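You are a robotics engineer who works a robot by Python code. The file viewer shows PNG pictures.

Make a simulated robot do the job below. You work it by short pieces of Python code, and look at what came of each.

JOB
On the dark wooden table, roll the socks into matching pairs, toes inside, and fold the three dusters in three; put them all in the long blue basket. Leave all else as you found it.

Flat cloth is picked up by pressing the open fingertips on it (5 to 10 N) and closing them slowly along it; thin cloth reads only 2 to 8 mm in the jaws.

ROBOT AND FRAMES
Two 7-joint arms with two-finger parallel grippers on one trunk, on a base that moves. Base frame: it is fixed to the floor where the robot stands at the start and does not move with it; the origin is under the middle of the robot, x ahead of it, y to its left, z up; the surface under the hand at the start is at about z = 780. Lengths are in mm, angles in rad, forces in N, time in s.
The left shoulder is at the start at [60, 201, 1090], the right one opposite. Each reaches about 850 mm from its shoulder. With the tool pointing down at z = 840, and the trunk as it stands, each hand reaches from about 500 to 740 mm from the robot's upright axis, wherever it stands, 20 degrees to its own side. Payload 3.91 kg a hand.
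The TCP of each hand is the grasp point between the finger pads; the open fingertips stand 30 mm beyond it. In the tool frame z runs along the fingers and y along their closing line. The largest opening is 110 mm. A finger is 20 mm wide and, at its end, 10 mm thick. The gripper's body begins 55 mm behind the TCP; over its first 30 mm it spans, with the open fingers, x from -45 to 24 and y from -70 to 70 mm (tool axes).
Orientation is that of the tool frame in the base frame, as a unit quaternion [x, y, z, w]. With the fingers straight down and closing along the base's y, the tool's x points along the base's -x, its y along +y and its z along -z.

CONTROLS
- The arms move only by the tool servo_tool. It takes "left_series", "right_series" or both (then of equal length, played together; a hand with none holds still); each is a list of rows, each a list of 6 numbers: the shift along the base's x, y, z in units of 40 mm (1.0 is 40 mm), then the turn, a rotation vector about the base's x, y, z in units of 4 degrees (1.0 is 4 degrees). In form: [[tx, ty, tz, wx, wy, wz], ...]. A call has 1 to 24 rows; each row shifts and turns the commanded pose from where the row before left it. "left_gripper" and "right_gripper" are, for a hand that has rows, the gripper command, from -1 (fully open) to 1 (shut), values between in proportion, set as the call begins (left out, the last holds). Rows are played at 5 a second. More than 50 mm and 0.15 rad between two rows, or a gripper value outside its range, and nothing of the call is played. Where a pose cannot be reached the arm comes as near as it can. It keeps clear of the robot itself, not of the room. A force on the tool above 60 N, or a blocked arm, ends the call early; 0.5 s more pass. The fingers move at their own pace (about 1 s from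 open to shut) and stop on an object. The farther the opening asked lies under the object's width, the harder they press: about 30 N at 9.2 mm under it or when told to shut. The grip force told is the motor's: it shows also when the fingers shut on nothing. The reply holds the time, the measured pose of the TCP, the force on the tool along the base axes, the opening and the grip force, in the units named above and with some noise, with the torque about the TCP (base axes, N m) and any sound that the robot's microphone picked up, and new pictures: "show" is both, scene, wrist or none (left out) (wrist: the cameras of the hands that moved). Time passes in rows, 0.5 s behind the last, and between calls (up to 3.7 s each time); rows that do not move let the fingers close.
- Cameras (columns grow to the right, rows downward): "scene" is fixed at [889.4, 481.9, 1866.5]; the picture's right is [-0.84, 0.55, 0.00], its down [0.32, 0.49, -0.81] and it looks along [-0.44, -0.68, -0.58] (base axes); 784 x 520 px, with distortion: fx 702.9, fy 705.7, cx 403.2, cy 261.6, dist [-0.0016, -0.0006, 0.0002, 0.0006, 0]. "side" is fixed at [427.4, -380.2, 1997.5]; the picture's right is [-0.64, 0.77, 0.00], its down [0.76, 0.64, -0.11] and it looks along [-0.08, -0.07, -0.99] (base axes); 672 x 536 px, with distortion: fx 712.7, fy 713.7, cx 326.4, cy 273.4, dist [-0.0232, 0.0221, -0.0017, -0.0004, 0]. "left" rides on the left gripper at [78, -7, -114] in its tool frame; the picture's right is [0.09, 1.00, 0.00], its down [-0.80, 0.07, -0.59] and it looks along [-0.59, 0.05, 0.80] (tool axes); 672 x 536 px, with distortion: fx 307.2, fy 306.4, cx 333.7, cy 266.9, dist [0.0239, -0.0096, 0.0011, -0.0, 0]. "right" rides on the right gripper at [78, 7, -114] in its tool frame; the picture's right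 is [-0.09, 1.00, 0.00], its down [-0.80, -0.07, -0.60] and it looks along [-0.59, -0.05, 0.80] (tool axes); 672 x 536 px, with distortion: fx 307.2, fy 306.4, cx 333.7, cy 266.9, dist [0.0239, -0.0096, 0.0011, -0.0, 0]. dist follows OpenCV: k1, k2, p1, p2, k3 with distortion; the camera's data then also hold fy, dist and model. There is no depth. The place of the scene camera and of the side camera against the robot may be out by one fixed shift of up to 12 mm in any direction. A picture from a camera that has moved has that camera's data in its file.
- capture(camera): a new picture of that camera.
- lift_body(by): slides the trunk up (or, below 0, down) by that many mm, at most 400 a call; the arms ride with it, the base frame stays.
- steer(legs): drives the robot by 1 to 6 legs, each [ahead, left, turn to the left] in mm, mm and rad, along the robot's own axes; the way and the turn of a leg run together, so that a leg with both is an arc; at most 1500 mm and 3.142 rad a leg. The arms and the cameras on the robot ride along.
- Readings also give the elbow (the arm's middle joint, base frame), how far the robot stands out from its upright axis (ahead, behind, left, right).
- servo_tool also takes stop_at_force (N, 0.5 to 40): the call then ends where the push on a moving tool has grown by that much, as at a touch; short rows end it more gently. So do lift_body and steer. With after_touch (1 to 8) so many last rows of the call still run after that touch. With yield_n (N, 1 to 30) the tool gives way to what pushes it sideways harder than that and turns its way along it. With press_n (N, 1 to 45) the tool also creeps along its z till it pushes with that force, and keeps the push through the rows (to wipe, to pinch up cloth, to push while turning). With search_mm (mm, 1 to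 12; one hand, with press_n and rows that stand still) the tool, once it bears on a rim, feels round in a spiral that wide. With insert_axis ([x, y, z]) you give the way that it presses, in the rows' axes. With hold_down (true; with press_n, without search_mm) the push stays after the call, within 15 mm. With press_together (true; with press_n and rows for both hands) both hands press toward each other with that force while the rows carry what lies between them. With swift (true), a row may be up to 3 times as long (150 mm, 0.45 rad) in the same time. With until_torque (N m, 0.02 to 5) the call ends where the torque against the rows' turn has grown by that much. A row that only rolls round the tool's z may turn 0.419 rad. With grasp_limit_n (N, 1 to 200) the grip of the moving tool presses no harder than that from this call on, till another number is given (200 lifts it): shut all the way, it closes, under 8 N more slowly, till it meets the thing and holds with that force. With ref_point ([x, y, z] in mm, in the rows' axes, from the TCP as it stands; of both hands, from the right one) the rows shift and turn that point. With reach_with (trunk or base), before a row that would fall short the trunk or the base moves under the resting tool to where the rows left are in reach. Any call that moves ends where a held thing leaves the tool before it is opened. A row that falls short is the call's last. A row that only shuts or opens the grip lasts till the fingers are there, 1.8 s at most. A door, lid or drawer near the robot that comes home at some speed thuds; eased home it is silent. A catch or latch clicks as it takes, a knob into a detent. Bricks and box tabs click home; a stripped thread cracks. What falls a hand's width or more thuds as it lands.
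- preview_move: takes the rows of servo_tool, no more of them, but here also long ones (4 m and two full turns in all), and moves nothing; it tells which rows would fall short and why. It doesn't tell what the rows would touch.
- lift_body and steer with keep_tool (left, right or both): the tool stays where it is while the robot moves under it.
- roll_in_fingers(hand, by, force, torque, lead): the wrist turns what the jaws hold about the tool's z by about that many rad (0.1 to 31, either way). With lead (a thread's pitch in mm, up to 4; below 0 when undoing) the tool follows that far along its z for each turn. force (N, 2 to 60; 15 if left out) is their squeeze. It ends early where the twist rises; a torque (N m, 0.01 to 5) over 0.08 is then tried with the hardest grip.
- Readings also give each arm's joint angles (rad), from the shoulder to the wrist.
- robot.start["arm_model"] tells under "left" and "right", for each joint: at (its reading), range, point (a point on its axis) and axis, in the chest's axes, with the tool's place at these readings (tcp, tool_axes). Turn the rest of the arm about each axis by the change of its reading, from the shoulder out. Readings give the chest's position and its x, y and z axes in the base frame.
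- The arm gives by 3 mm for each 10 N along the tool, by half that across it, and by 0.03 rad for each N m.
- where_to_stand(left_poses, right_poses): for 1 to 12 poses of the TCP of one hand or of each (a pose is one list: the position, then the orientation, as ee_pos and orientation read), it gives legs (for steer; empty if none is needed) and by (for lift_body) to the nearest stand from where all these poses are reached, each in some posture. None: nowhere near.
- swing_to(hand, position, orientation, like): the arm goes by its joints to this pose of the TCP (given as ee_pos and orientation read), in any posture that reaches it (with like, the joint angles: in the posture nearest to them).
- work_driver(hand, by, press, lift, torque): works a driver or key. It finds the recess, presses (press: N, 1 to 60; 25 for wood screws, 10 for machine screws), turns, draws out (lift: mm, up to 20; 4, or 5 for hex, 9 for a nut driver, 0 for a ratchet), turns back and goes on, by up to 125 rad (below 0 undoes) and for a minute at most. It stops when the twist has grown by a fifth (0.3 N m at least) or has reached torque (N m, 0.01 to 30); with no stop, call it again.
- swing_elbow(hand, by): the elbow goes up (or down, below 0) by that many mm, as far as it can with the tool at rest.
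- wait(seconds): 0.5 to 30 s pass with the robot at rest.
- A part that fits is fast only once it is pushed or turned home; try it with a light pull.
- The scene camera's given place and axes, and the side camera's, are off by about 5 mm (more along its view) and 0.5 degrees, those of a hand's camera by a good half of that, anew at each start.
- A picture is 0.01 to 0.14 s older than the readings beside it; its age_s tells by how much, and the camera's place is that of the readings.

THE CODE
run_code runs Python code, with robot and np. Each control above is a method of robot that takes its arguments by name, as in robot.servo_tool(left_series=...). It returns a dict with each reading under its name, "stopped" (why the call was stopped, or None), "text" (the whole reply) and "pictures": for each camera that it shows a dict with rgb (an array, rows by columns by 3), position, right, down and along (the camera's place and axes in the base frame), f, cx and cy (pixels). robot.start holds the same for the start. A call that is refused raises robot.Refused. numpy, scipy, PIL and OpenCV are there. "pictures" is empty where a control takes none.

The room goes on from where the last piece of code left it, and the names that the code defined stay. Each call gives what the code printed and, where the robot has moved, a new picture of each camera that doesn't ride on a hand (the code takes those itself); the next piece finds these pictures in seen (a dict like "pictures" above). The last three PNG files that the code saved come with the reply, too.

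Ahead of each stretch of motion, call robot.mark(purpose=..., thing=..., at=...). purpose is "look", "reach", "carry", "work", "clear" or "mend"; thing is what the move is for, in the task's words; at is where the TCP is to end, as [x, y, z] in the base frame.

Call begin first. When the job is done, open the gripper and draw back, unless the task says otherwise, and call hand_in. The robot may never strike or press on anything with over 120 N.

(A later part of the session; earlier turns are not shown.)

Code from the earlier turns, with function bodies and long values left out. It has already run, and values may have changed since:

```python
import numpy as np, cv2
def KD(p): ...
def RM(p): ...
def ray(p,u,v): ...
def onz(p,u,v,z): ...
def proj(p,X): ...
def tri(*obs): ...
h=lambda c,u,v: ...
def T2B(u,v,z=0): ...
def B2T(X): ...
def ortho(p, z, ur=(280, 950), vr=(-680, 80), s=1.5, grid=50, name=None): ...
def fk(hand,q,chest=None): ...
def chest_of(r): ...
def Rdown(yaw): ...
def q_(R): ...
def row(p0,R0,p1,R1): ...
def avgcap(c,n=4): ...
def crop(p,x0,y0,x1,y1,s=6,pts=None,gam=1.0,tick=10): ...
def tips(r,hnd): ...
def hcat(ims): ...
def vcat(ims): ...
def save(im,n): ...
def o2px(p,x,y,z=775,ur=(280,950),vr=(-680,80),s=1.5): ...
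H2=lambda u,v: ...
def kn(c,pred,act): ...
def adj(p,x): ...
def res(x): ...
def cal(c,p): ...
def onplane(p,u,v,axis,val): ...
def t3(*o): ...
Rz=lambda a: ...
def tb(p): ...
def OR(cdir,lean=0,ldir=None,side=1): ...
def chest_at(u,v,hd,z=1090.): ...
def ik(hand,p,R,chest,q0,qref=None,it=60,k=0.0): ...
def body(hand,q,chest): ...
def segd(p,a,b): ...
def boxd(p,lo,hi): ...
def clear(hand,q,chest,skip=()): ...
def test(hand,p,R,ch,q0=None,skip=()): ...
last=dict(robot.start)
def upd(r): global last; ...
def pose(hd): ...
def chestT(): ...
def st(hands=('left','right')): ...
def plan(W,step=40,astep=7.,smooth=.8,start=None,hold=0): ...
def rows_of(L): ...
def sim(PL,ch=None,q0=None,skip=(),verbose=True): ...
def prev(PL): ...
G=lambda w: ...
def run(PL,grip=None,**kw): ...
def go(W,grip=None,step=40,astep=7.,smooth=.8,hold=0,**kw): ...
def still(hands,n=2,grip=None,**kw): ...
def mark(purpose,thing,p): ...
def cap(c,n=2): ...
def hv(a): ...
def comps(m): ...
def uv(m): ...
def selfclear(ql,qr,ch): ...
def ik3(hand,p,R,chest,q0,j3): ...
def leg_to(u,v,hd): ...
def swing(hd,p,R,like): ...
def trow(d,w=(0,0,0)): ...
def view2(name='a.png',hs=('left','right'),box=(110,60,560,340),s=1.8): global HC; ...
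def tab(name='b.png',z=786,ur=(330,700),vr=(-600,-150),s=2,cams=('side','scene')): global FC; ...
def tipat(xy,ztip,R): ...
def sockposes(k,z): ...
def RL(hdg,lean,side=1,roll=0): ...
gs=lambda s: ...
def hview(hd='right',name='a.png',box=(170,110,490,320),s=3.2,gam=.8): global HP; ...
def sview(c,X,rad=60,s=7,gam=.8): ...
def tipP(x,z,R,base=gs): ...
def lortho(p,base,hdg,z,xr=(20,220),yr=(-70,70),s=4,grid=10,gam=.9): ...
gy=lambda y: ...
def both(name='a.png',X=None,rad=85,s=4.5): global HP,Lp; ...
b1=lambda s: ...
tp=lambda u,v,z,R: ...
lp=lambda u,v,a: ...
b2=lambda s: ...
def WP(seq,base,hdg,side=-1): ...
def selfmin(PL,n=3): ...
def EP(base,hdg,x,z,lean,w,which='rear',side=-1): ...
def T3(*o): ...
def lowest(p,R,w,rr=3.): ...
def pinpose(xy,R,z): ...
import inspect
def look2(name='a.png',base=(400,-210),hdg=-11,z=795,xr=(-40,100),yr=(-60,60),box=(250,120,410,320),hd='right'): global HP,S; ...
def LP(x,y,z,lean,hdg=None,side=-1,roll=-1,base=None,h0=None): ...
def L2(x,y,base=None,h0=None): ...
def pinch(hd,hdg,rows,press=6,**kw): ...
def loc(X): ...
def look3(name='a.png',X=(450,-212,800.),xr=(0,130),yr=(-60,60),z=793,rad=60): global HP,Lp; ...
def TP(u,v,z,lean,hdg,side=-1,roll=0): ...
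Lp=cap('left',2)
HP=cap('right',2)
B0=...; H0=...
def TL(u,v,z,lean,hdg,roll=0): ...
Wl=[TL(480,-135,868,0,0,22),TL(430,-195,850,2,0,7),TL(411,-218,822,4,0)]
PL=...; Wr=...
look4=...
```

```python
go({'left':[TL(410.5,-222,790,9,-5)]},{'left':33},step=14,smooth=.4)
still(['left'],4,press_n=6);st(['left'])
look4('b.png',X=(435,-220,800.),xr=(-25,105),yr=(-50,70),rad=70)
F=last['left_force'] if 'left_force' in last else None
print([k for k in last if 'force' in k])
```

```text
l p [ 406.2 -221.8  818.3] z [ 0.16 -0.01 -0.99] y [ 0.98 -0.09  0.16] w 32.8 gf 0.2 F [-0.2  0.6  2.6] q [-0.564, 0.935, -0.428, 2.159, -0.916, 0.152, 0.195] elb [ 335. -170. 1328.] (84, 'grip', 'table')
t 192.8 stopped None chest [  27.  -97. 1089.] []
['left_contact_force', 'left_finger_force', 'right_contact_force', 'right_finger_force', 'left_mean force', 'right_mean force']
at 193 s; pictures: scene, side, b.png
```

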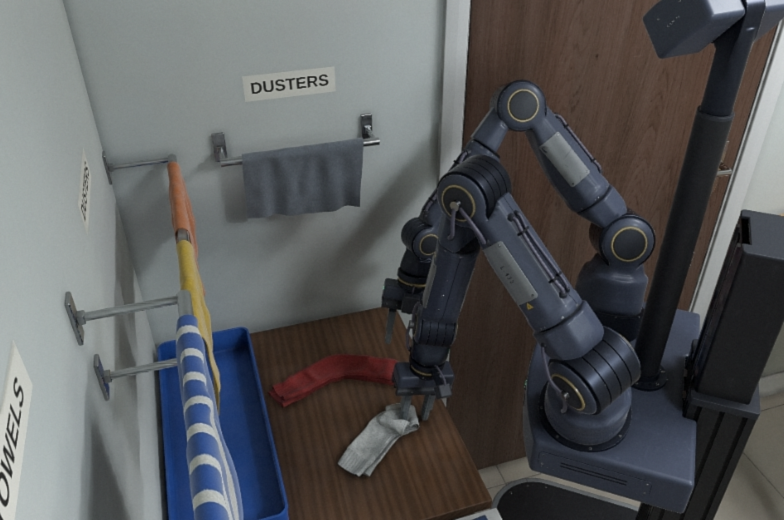

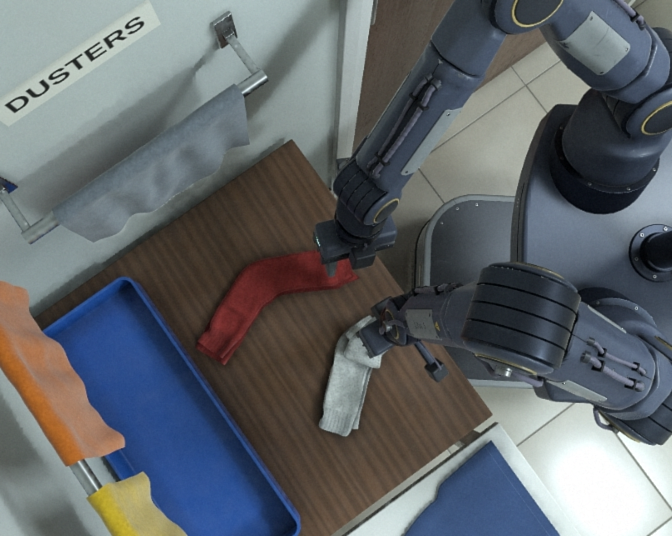

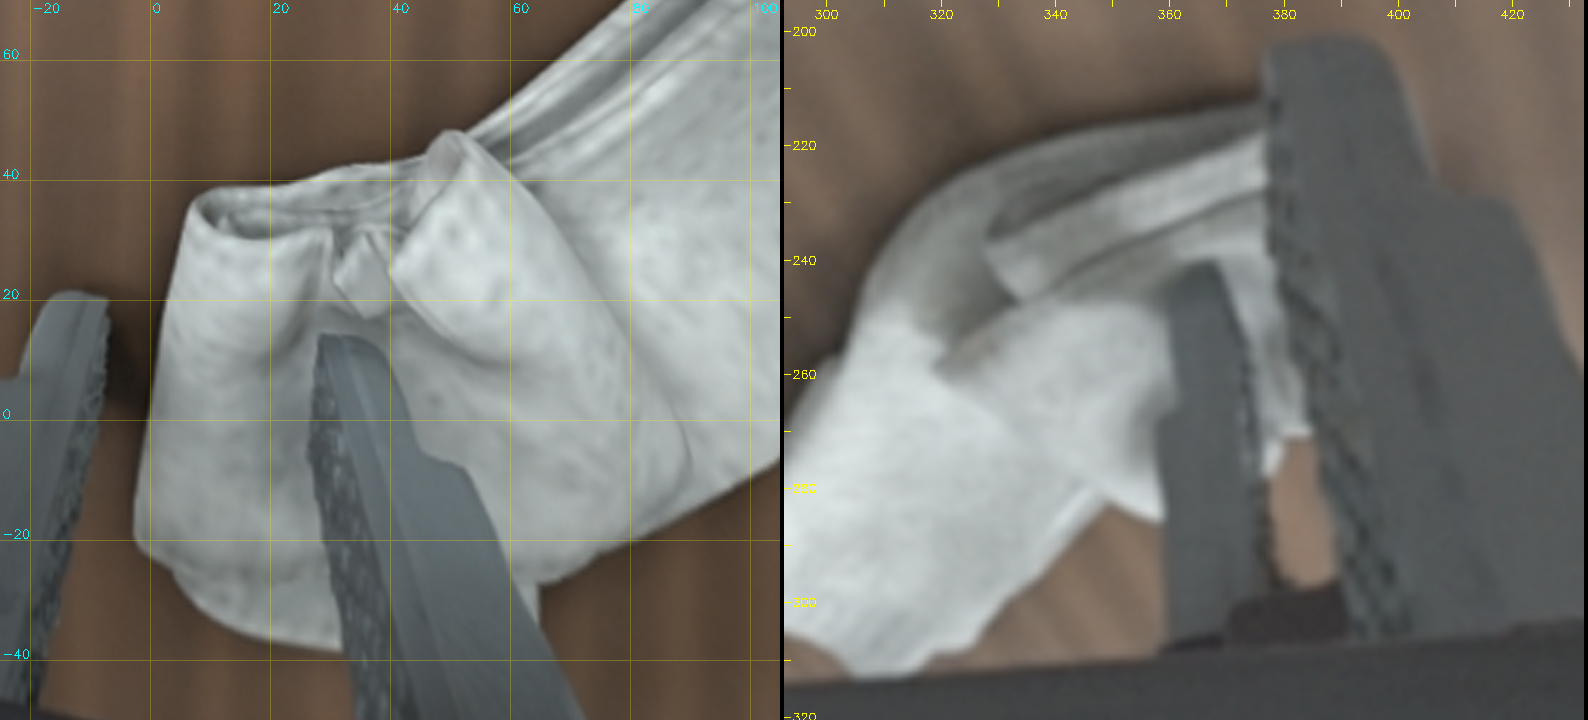

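```python
still(['left'],3,press_n=7);st(['left'])
mark('work','grey socks: roll one turn on',TL(508,-190,812,-36,38)[0])
pinch('left',-5,[4,6,3,0,0],7);st(['left'])
look4('b.png',X=(435,-220,800.),xr=(-25,105),yr=(-50,70),rad=70)
W={'left':[TL(426,-222,806,2,-3),TL(437,-219,828,-10,5),TL(462,-210,842,-24,17)]}
PL=plan(W,step=15,astep=7,smooth=.5);sim(PL);print(selfmin(PL))
run(PL);st(['left'])
look4(X=(460,-210,810.),xr=(10,140),yr=(-40,80),rad=70)
```

```text
l p [ 406.2 -221.9  816.6] z [ 0.16 -0.01 -0.99] y [ 0.98 -0.09  0.16] w 32.8 gf 0.5 F [-0.7  1.2  6. ] q [-0.569, 0.944, -0.435, 2.155, -0.918, 0.145, 0.199] elb [ 335. -173. 1326.] (82, 'grip', 'table')
t 193.8 stopped None chest [  27.  -97. 1089.] []
l p [ 418.2 -223.2  817.6] z [ 0.16 -0.02 -0.99] y [ 0.98 -0.09  0.16] w 3.9 gf 29.9 F [-2.   0.4  7.6] q [-0.511, 0.925, -0.407, 2.133, -0.923, 0.168, 0.161] elb [ 348. -163. 1326.] (83, 'grip', 'table')
t 195.1 stopped None chest [  27.  -97. 1089.] []
sim left 7 rows err 0 limit margin 0.53 clear (83, 'grip', 'table', 0) q [ 0.36  0.78  0.27  1.77 -0.29  0.87 -0.48] elb [ 473.   14. 1286.]
(43, 'wristj', 'grip')
l p [ 475.6 -205.6  867.3] z [-0.4  -0.12 -0.91] y [ 0.87  0.27 -0.41] w 3.4 gf 30.3 F [ 0.5 -0.2 -0.1] q [0.351, 0.782, 0.253, 1.763, -0.276, 0.874, -0.504] elb [ 471.   11. 1286.] (115, 'grip', 'table')
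t 197.0 stopped None chest [  28.  -96. 1089.] []
at 197 s; pictures: scene, side, b.png, a.png
```

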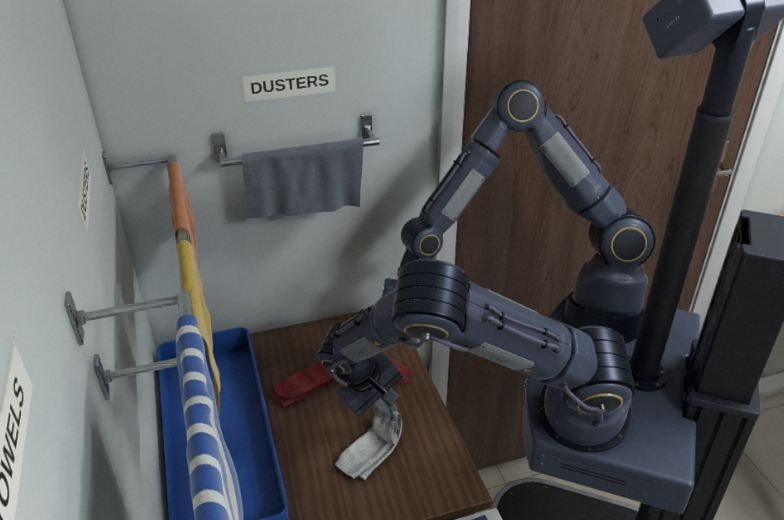

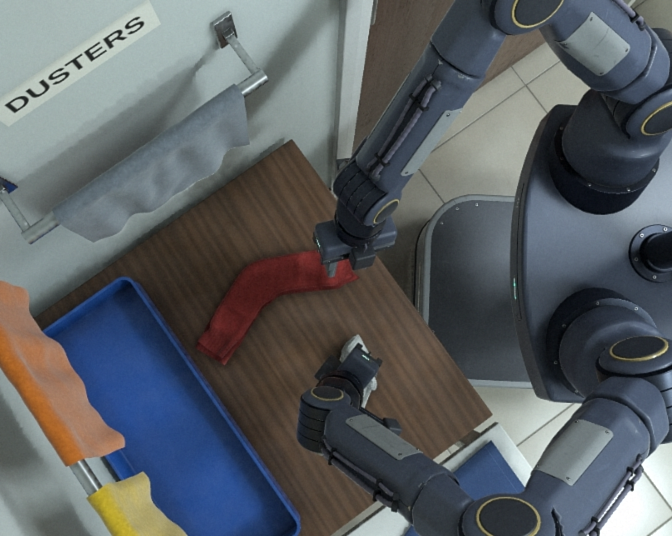

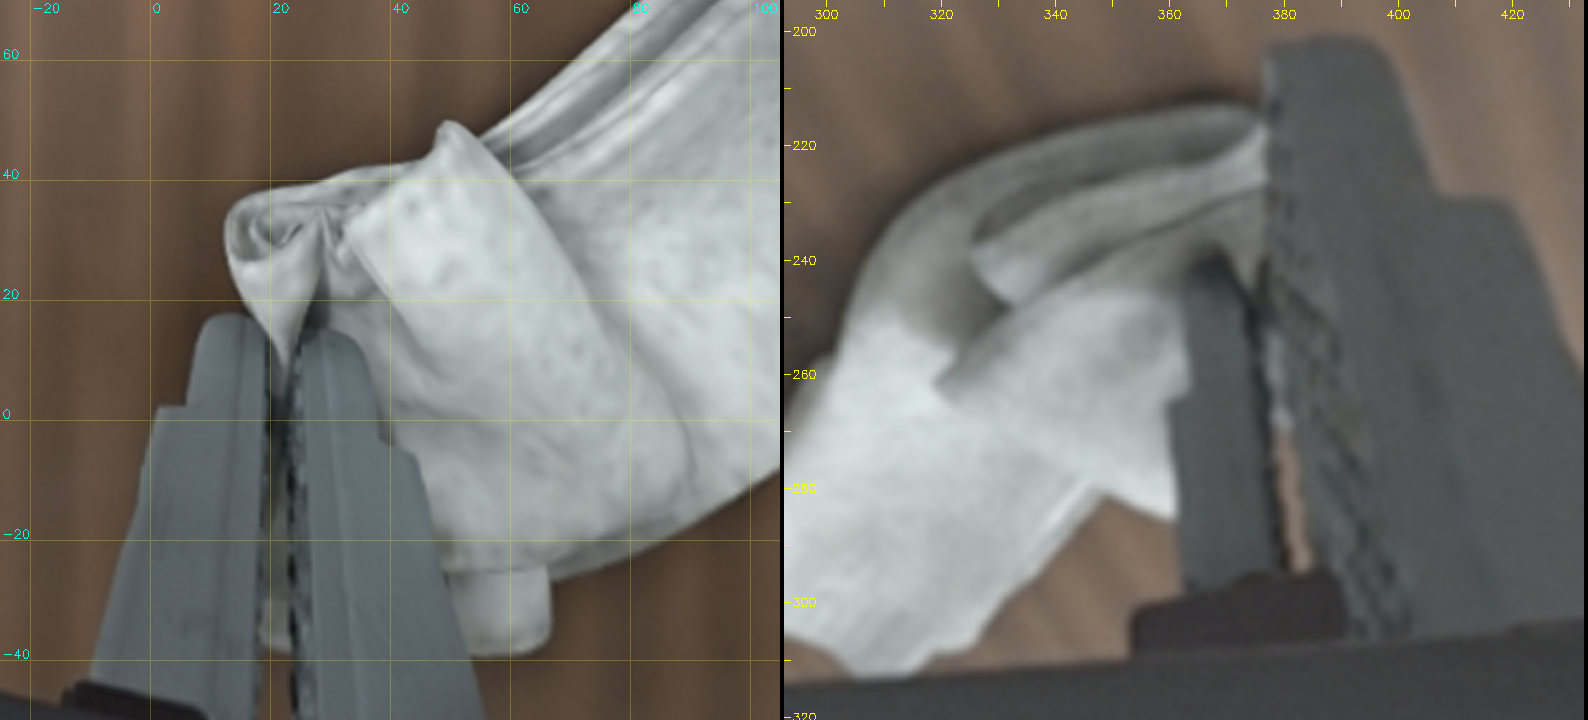

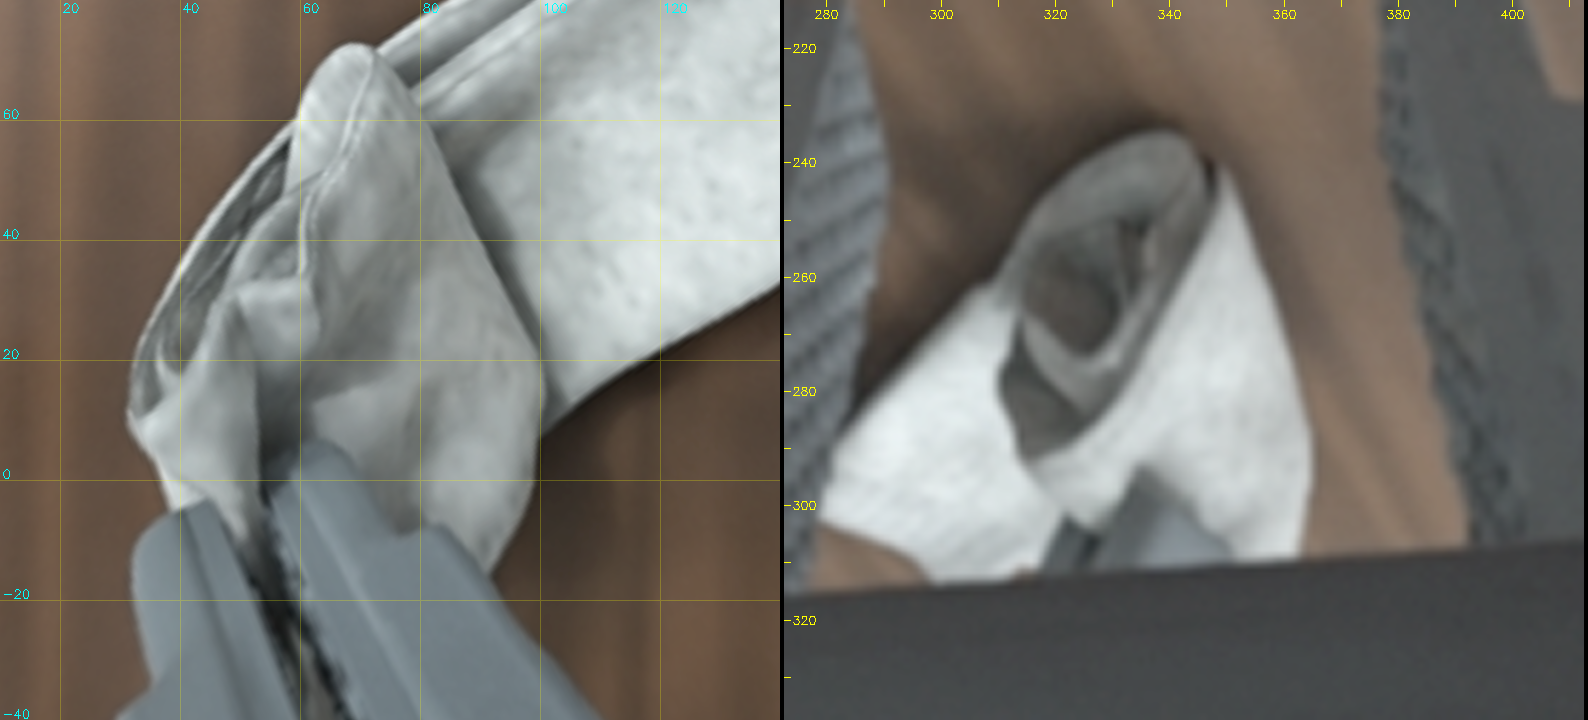

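```python
W={'left':[TL(464,-209,851,-42,21),TL(481,-200,843,-45,28),TL(502,-187,828,-43,35),TL(516,-176,813,-41,39)]}
PL=plan(W,step=13,astep=7,smooth=.5);sim(PL);print(selfmin(PL))
if prev(PL):
    run(PL);st(['left'])
    B0=(460,-218);H0=38
    look4(X=(490,-195,800.),xr=(-20,130),yr=(-60,60),rad=60)
    save(sview('scene',np.array([500,-190,800.]),55,8),'b.png')
```

```text
sim left 10 rows err 0 limit margin 0.9 clear (60, 'grip', 'table', 10) q [ 0.69  0.91  0.31  1.57 -0.    0.98 -0.65] elb [ 504.   79. 1225.]
(112, 'grip', 'grip')
preview: every row is in reach
l p [ 530.8 -163.2  836. ] z [-0.51 -0.41 -0.76] y [ 0.59  0.47 -0.66] w 3.2 gf 30.5 F [ 0.1 -0.1  0. ] q [0.689, 0.904, 0.312, 1.58, 0.003, 0.972, -0.658] elb [ 501.   79. 1227.] (61, 'grip', 'table')
t 200.2 stopped None chest [  28.  -96. 1089.] []
at 200 s; pictures: scene, side, a.png, b.png
```

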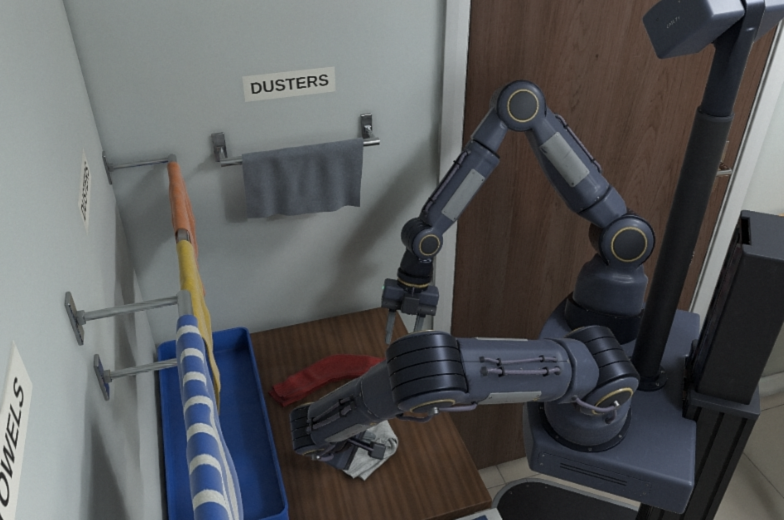

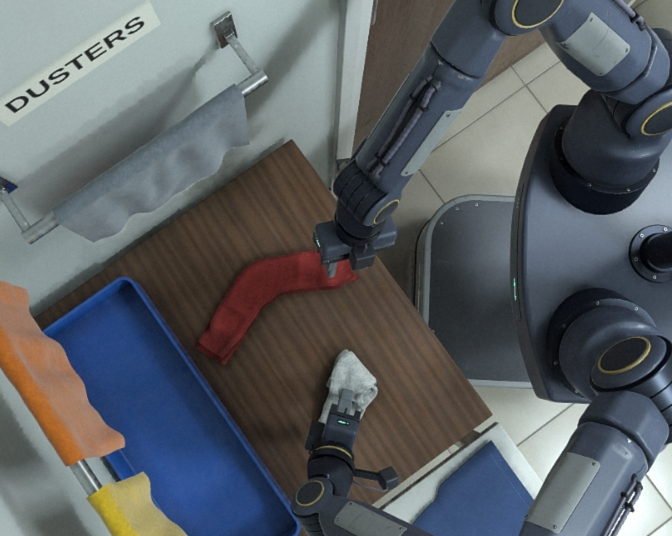

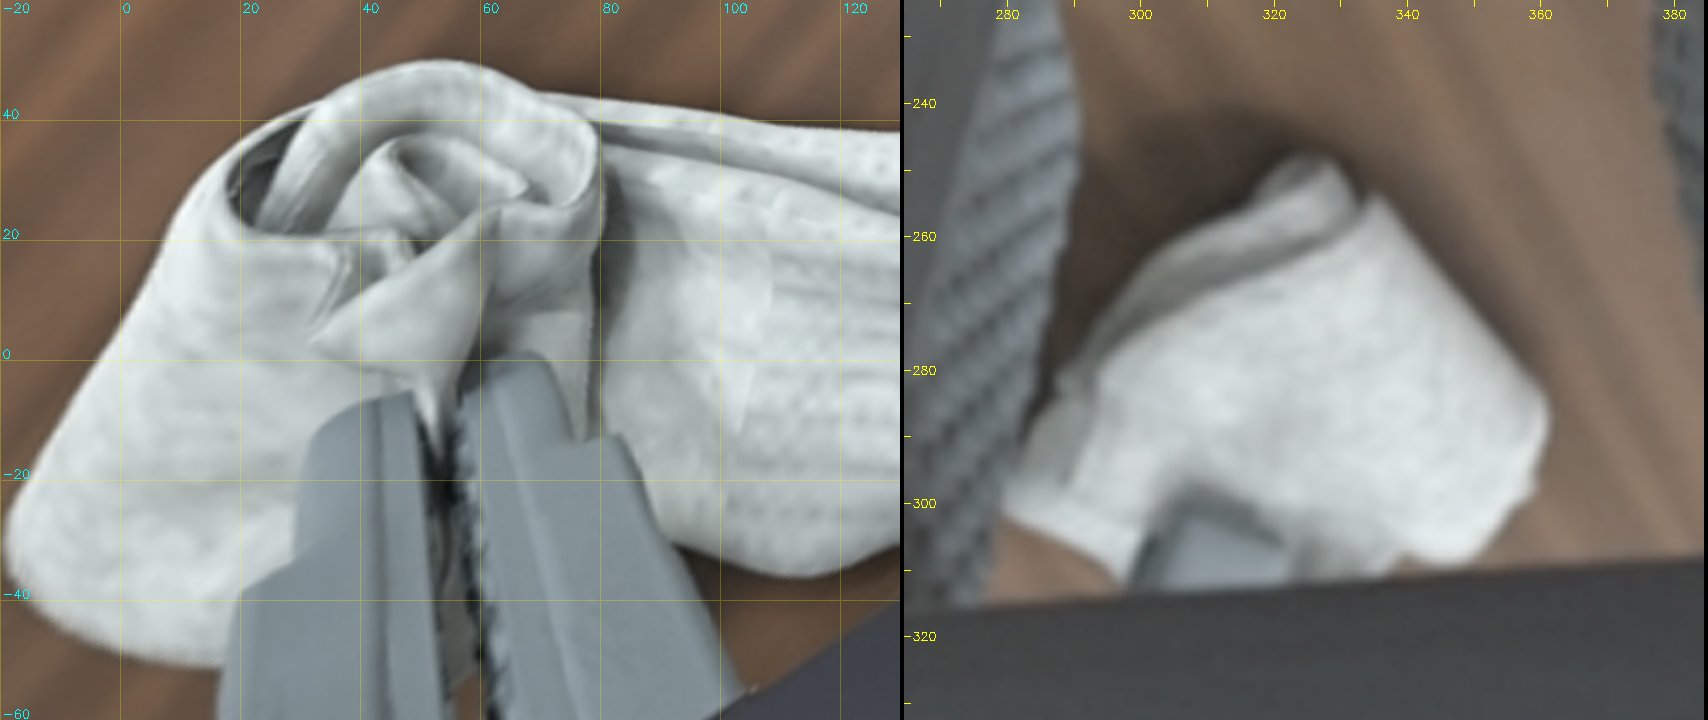

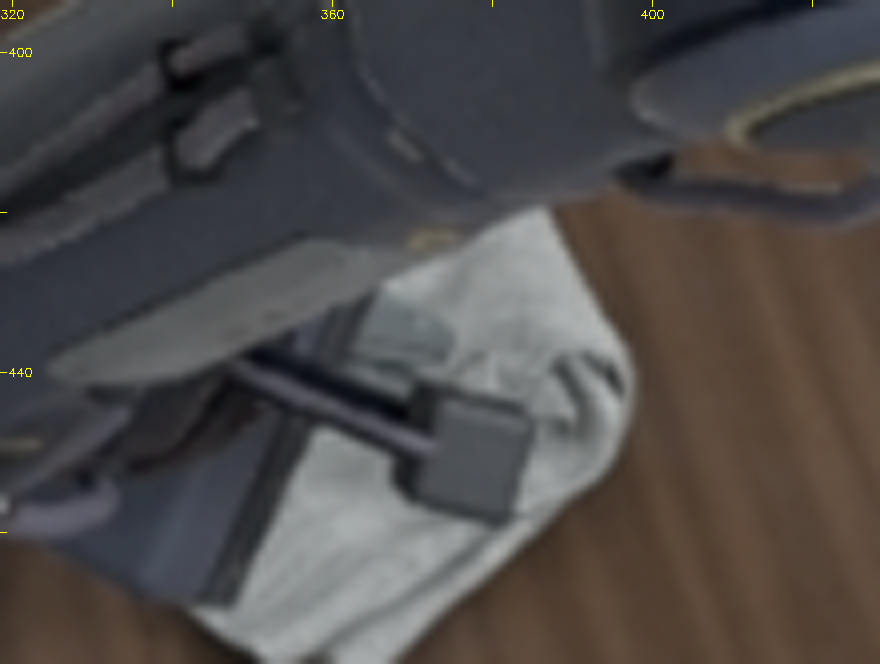

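```python
p,R=pose('left');t=p+30*R[:,2];b=(t[0],t[1])
seq=[(0,814,-35,16),(2,814,-28,28),(4,815,-21,32),(4,826,-14,32),(-8,842,-8,32)]
L=[pose('left')]+[EP(b,39,x,z,l,w,'rear',1) for x,z,l,w in seq]
c=L2(6,2);Wl=[TL(c[0]+14,c[1]+8,842,0,20),TL(c[0],c[1],826,6,13)]
P2=plan({'left':Wl},step=25,start={'left':L[-1]},smooth=.4)
PL={'left':L+P2['left'][1:]};sim(PL);print(selfmin(PL))
mark('reach','grey socks: rear crease for the last turn',TL(c[0],c[1],788,9,13)[0])
if prev(PL):
    run(PL,{'left':32});st(['left'])
    look4(X=(490,-195,800.),xr=(-30,150),yr=(-60,60),rad=60)
    save(sview('scene',np.array([500,-190,800.]),55,8),'b.png')
```

```text
sim left 11 rows err 0 limit margin 0.62 clear (61, 'grip', 'table', 0) q [-0.27  0.76 -0.22  2.03 -0.71  0.45  0.08] elb [ 391.  -92. 1341.]
(71, 'wristj', 'grip')
preview: every row is in reach
l p [ 460.9 -214.3  855.6] z [ 0.1   0.03 -0.99] y [0.97 0.23 0.11] w 32.1 gf 0.0 F [-0.2 -0.4 -0.2] q [-0.278, 0.756, -0.232, 2.03, -0.702, 0.443, 0.075] elb [ 388.  -93. 1342.] (124, 'grip', 'table')
t 203.5 stopped None chest [  27.  -97. 1089.] []
at 203 s; pictures: scene, side, a.png, b.png
```

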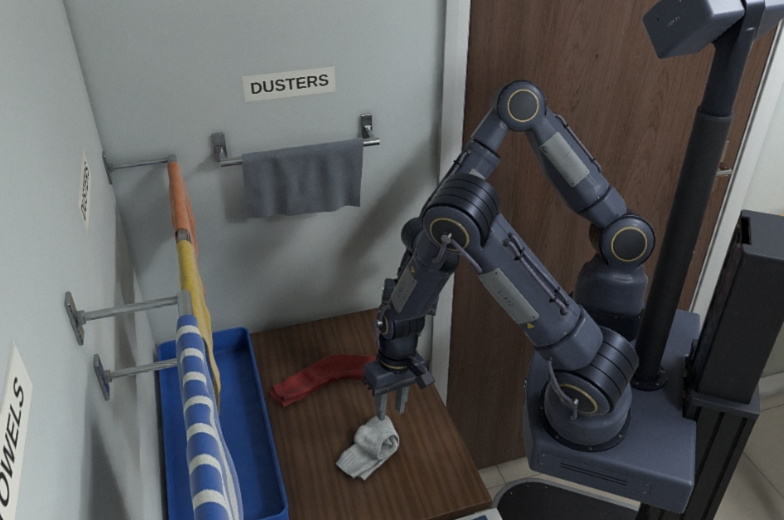

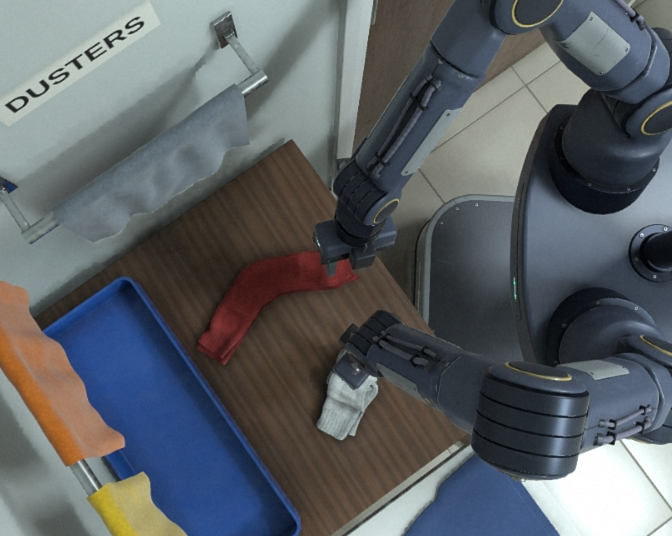

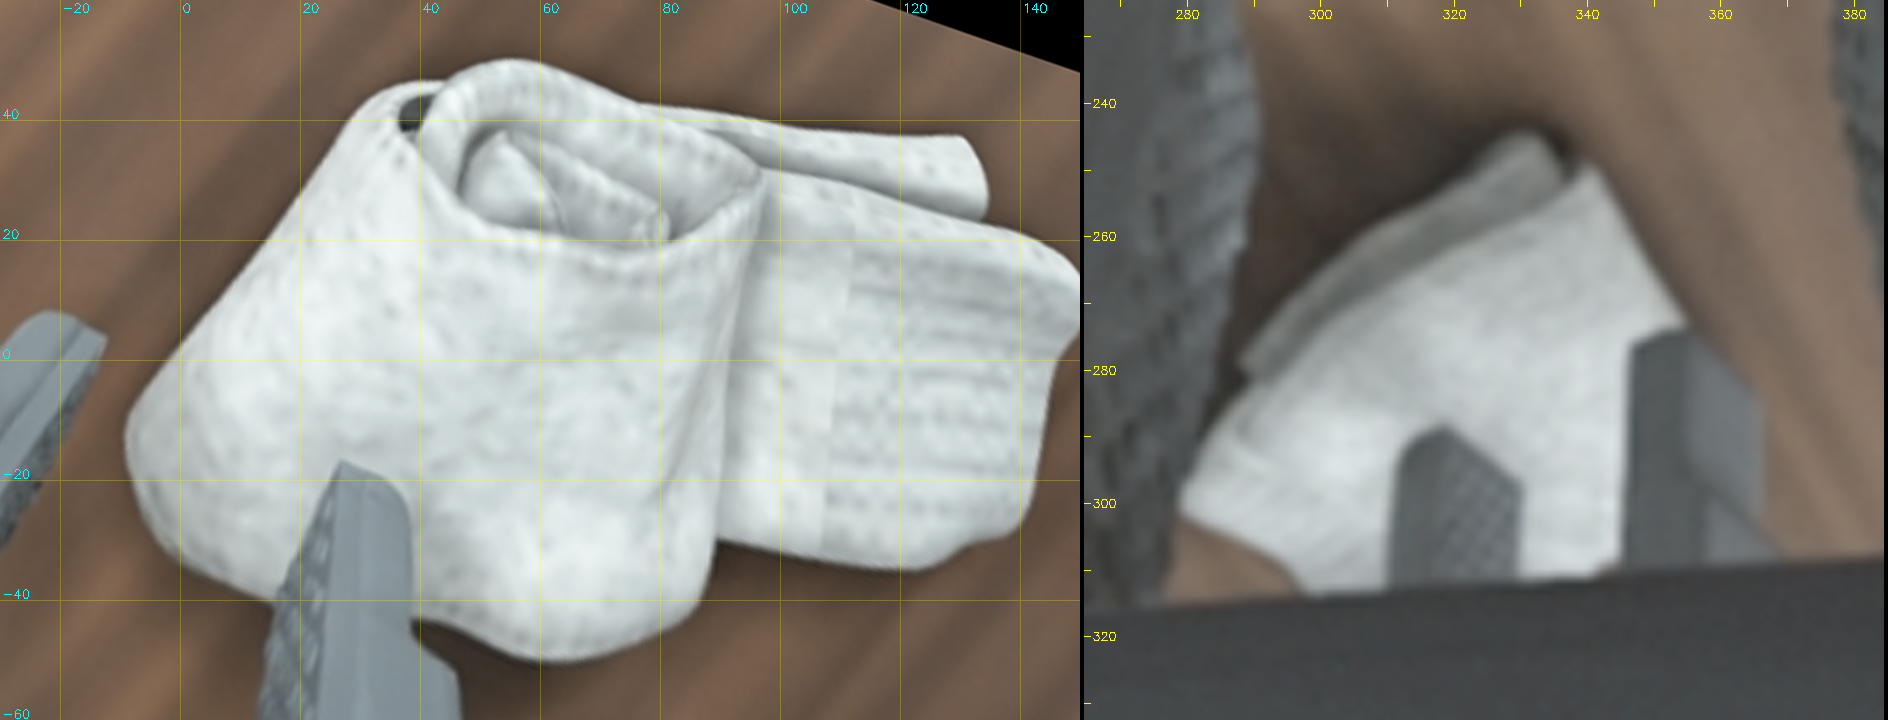

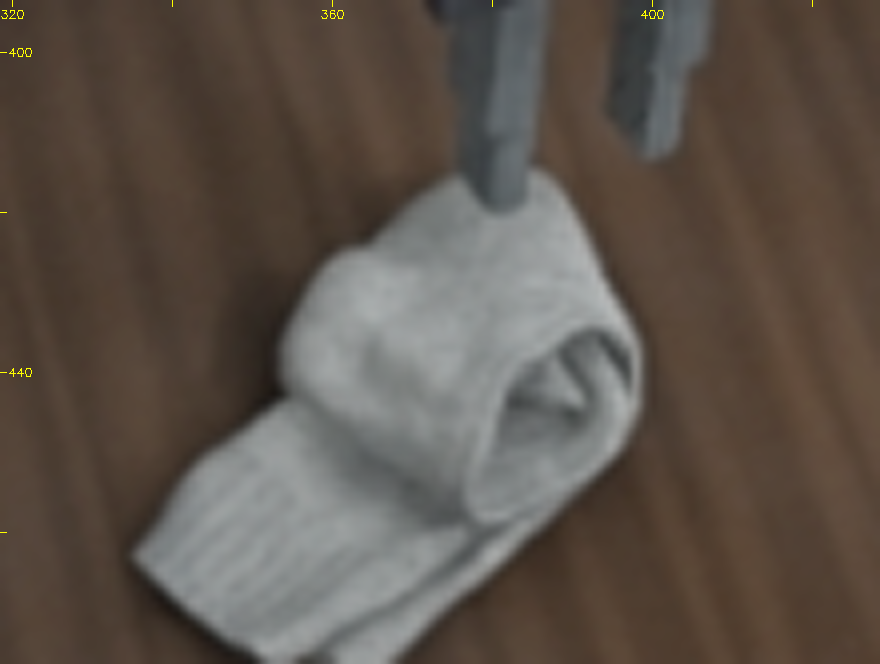

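```python
c=L2(9,-2);hc=16
mark('reach','grey socks: rear crease for the last turn',TL(c[0],c[1],788,9,hc)[0])
go({'left':[TL(c[0],c[1],815,8,hc),TL(c[0],c[1],790,9,hc)]},{'left':42},step=[8,14],smooth=.4)
still(['left'],5,press_n=7);st(['left'])
look4('b.png',X=(490,-195,800.),xr=(-30,150),yr=(-60,60),rad=60)
```

```text
l p [ 464.  -214.9  817.7] z [ 0.15  0.04 -0.99] y [0.95 0.27 0.16] w 42.2 gf 0.1 F [-1.1  0.4  5.4] q [-0.37, 0.906, -0.363, 2.016, -0.754, 0.304, 0.229] elb [ 380. -143. 1318.] (83, 'grip', 'table')
t 206.2 stopped None chest [  27.  -97. 1089.] []
at 207 s; pictures: scene, side, b.png
```

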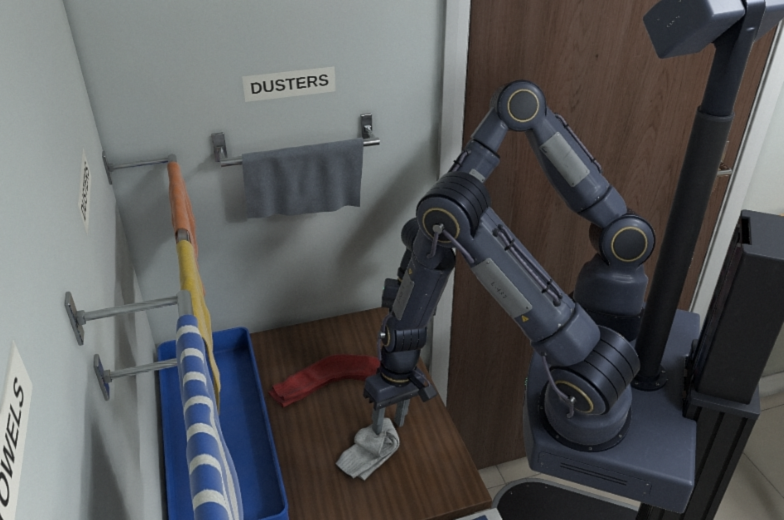

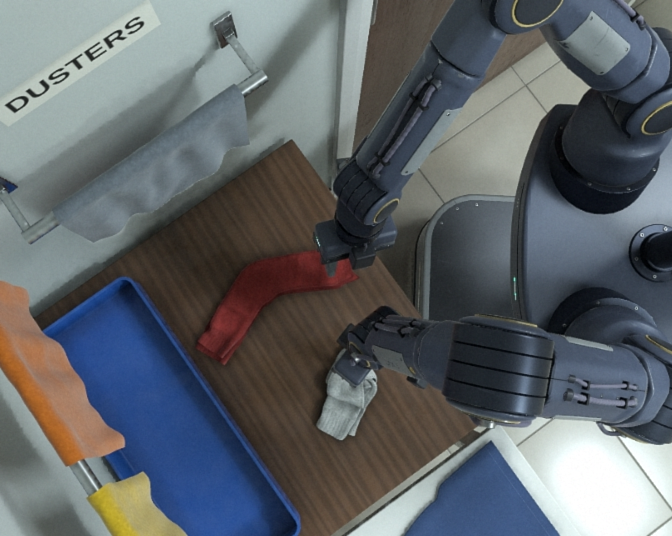

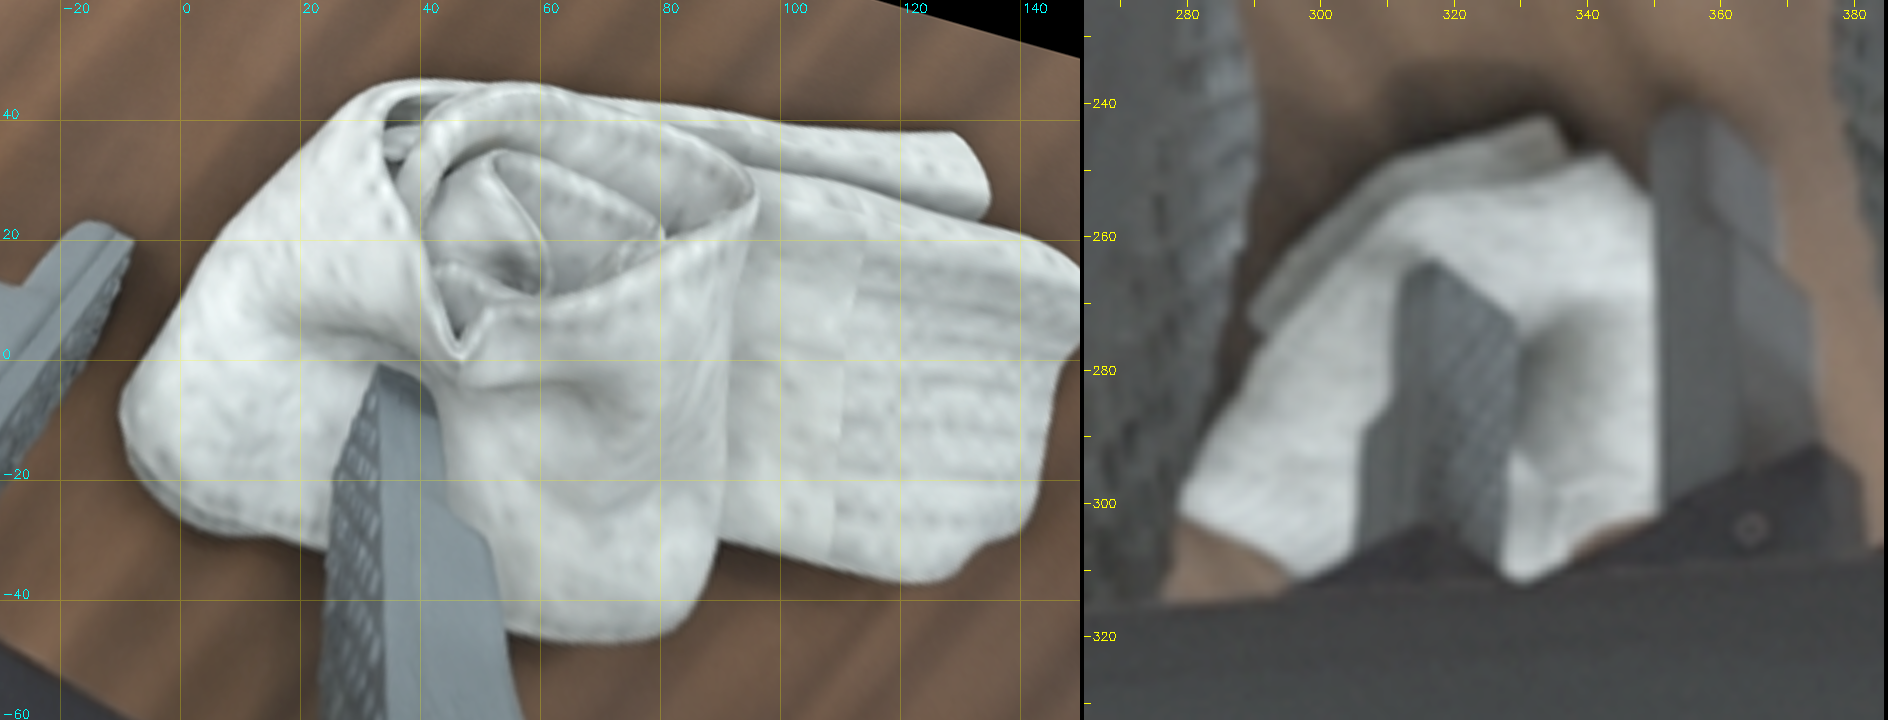

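```python
def LL(x,y,z,lean,hdg,roll=0):
    c=L2(x,y);return TL(c[0],c[1],z,lean,hdg,roll)
mark('work','grey socks: last turn over the cuffs',LL(135,-5,818,-42,52)[0])
pinch('left',hc,[5,7,6,0,0],7);st(['left'])
p,R=pose('left');print(loc(p+30*R[:,2]))
look4('b.png',X=(490,-195,800.),xr=(-30,150),yr=(-60,60),rad=60)
W={'left':[LL(29,-9,808,0,18),LL(39,-8,834,-18,23),LL(56,-7,852,-38,29),LL(76,-6,856,-52,34)]}
PL=plan(W,step=15,astep=7,smooth=.5);sim(PL);print(selfmin(PL))
if prev(PL):
    run(PL);st(['left'])
    look4(X=(515,-175,810.),xr=(0,180),yr=(-60,60),rad=60)
    save(sview('scene',np.array([520,-175,810.]),55,8),'c.png')
```

```text
l p [ 480.8 -211.2  819.2] z [ 0.15  0.05 -0.99] y [0.95 0.27 0.16] w 5.4 gf 30.8 F [-1.4 -1.3  6.1] q [-0.309, 0.89, -0.339, 1.981, -0.752, 0.335, 0.175] elb [ 392. -131. 1317.] (85, 'grip', 'table')
t 208.3 stopped None chest [  27.  -97. 1089.] []
[ 25.   -9.2 789.6]
sim left 11 rows err 0 limit margin 0.68 clear (61, 'grip', 'basket', 11) q [ 0.73  0.95  0.38  1.4   0.05  1.28 -0.71] elb [ 508.   87. 1209.]
(61, 'wristj', 'grip')
preview: every row is in reach
l p [ 543.2 -161.1  872.2] z [-0.65 -0.44 -0.62] y [ 0.51  0.35 -0.79] w 4.9 gf 30.1 F [ 0.2 -0.1  0. ] q [0.735, 0.948, 0.377, 1.415, 0.056, 1.272, -0.723] elb [ 506.   88. 1211.] (60, 'grip', 'basket')
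t 212.3 stopped None chest [  28.  -96. 1089.] []
at 212 s; pictures: scene, side, b.png, a.png, c.png
```

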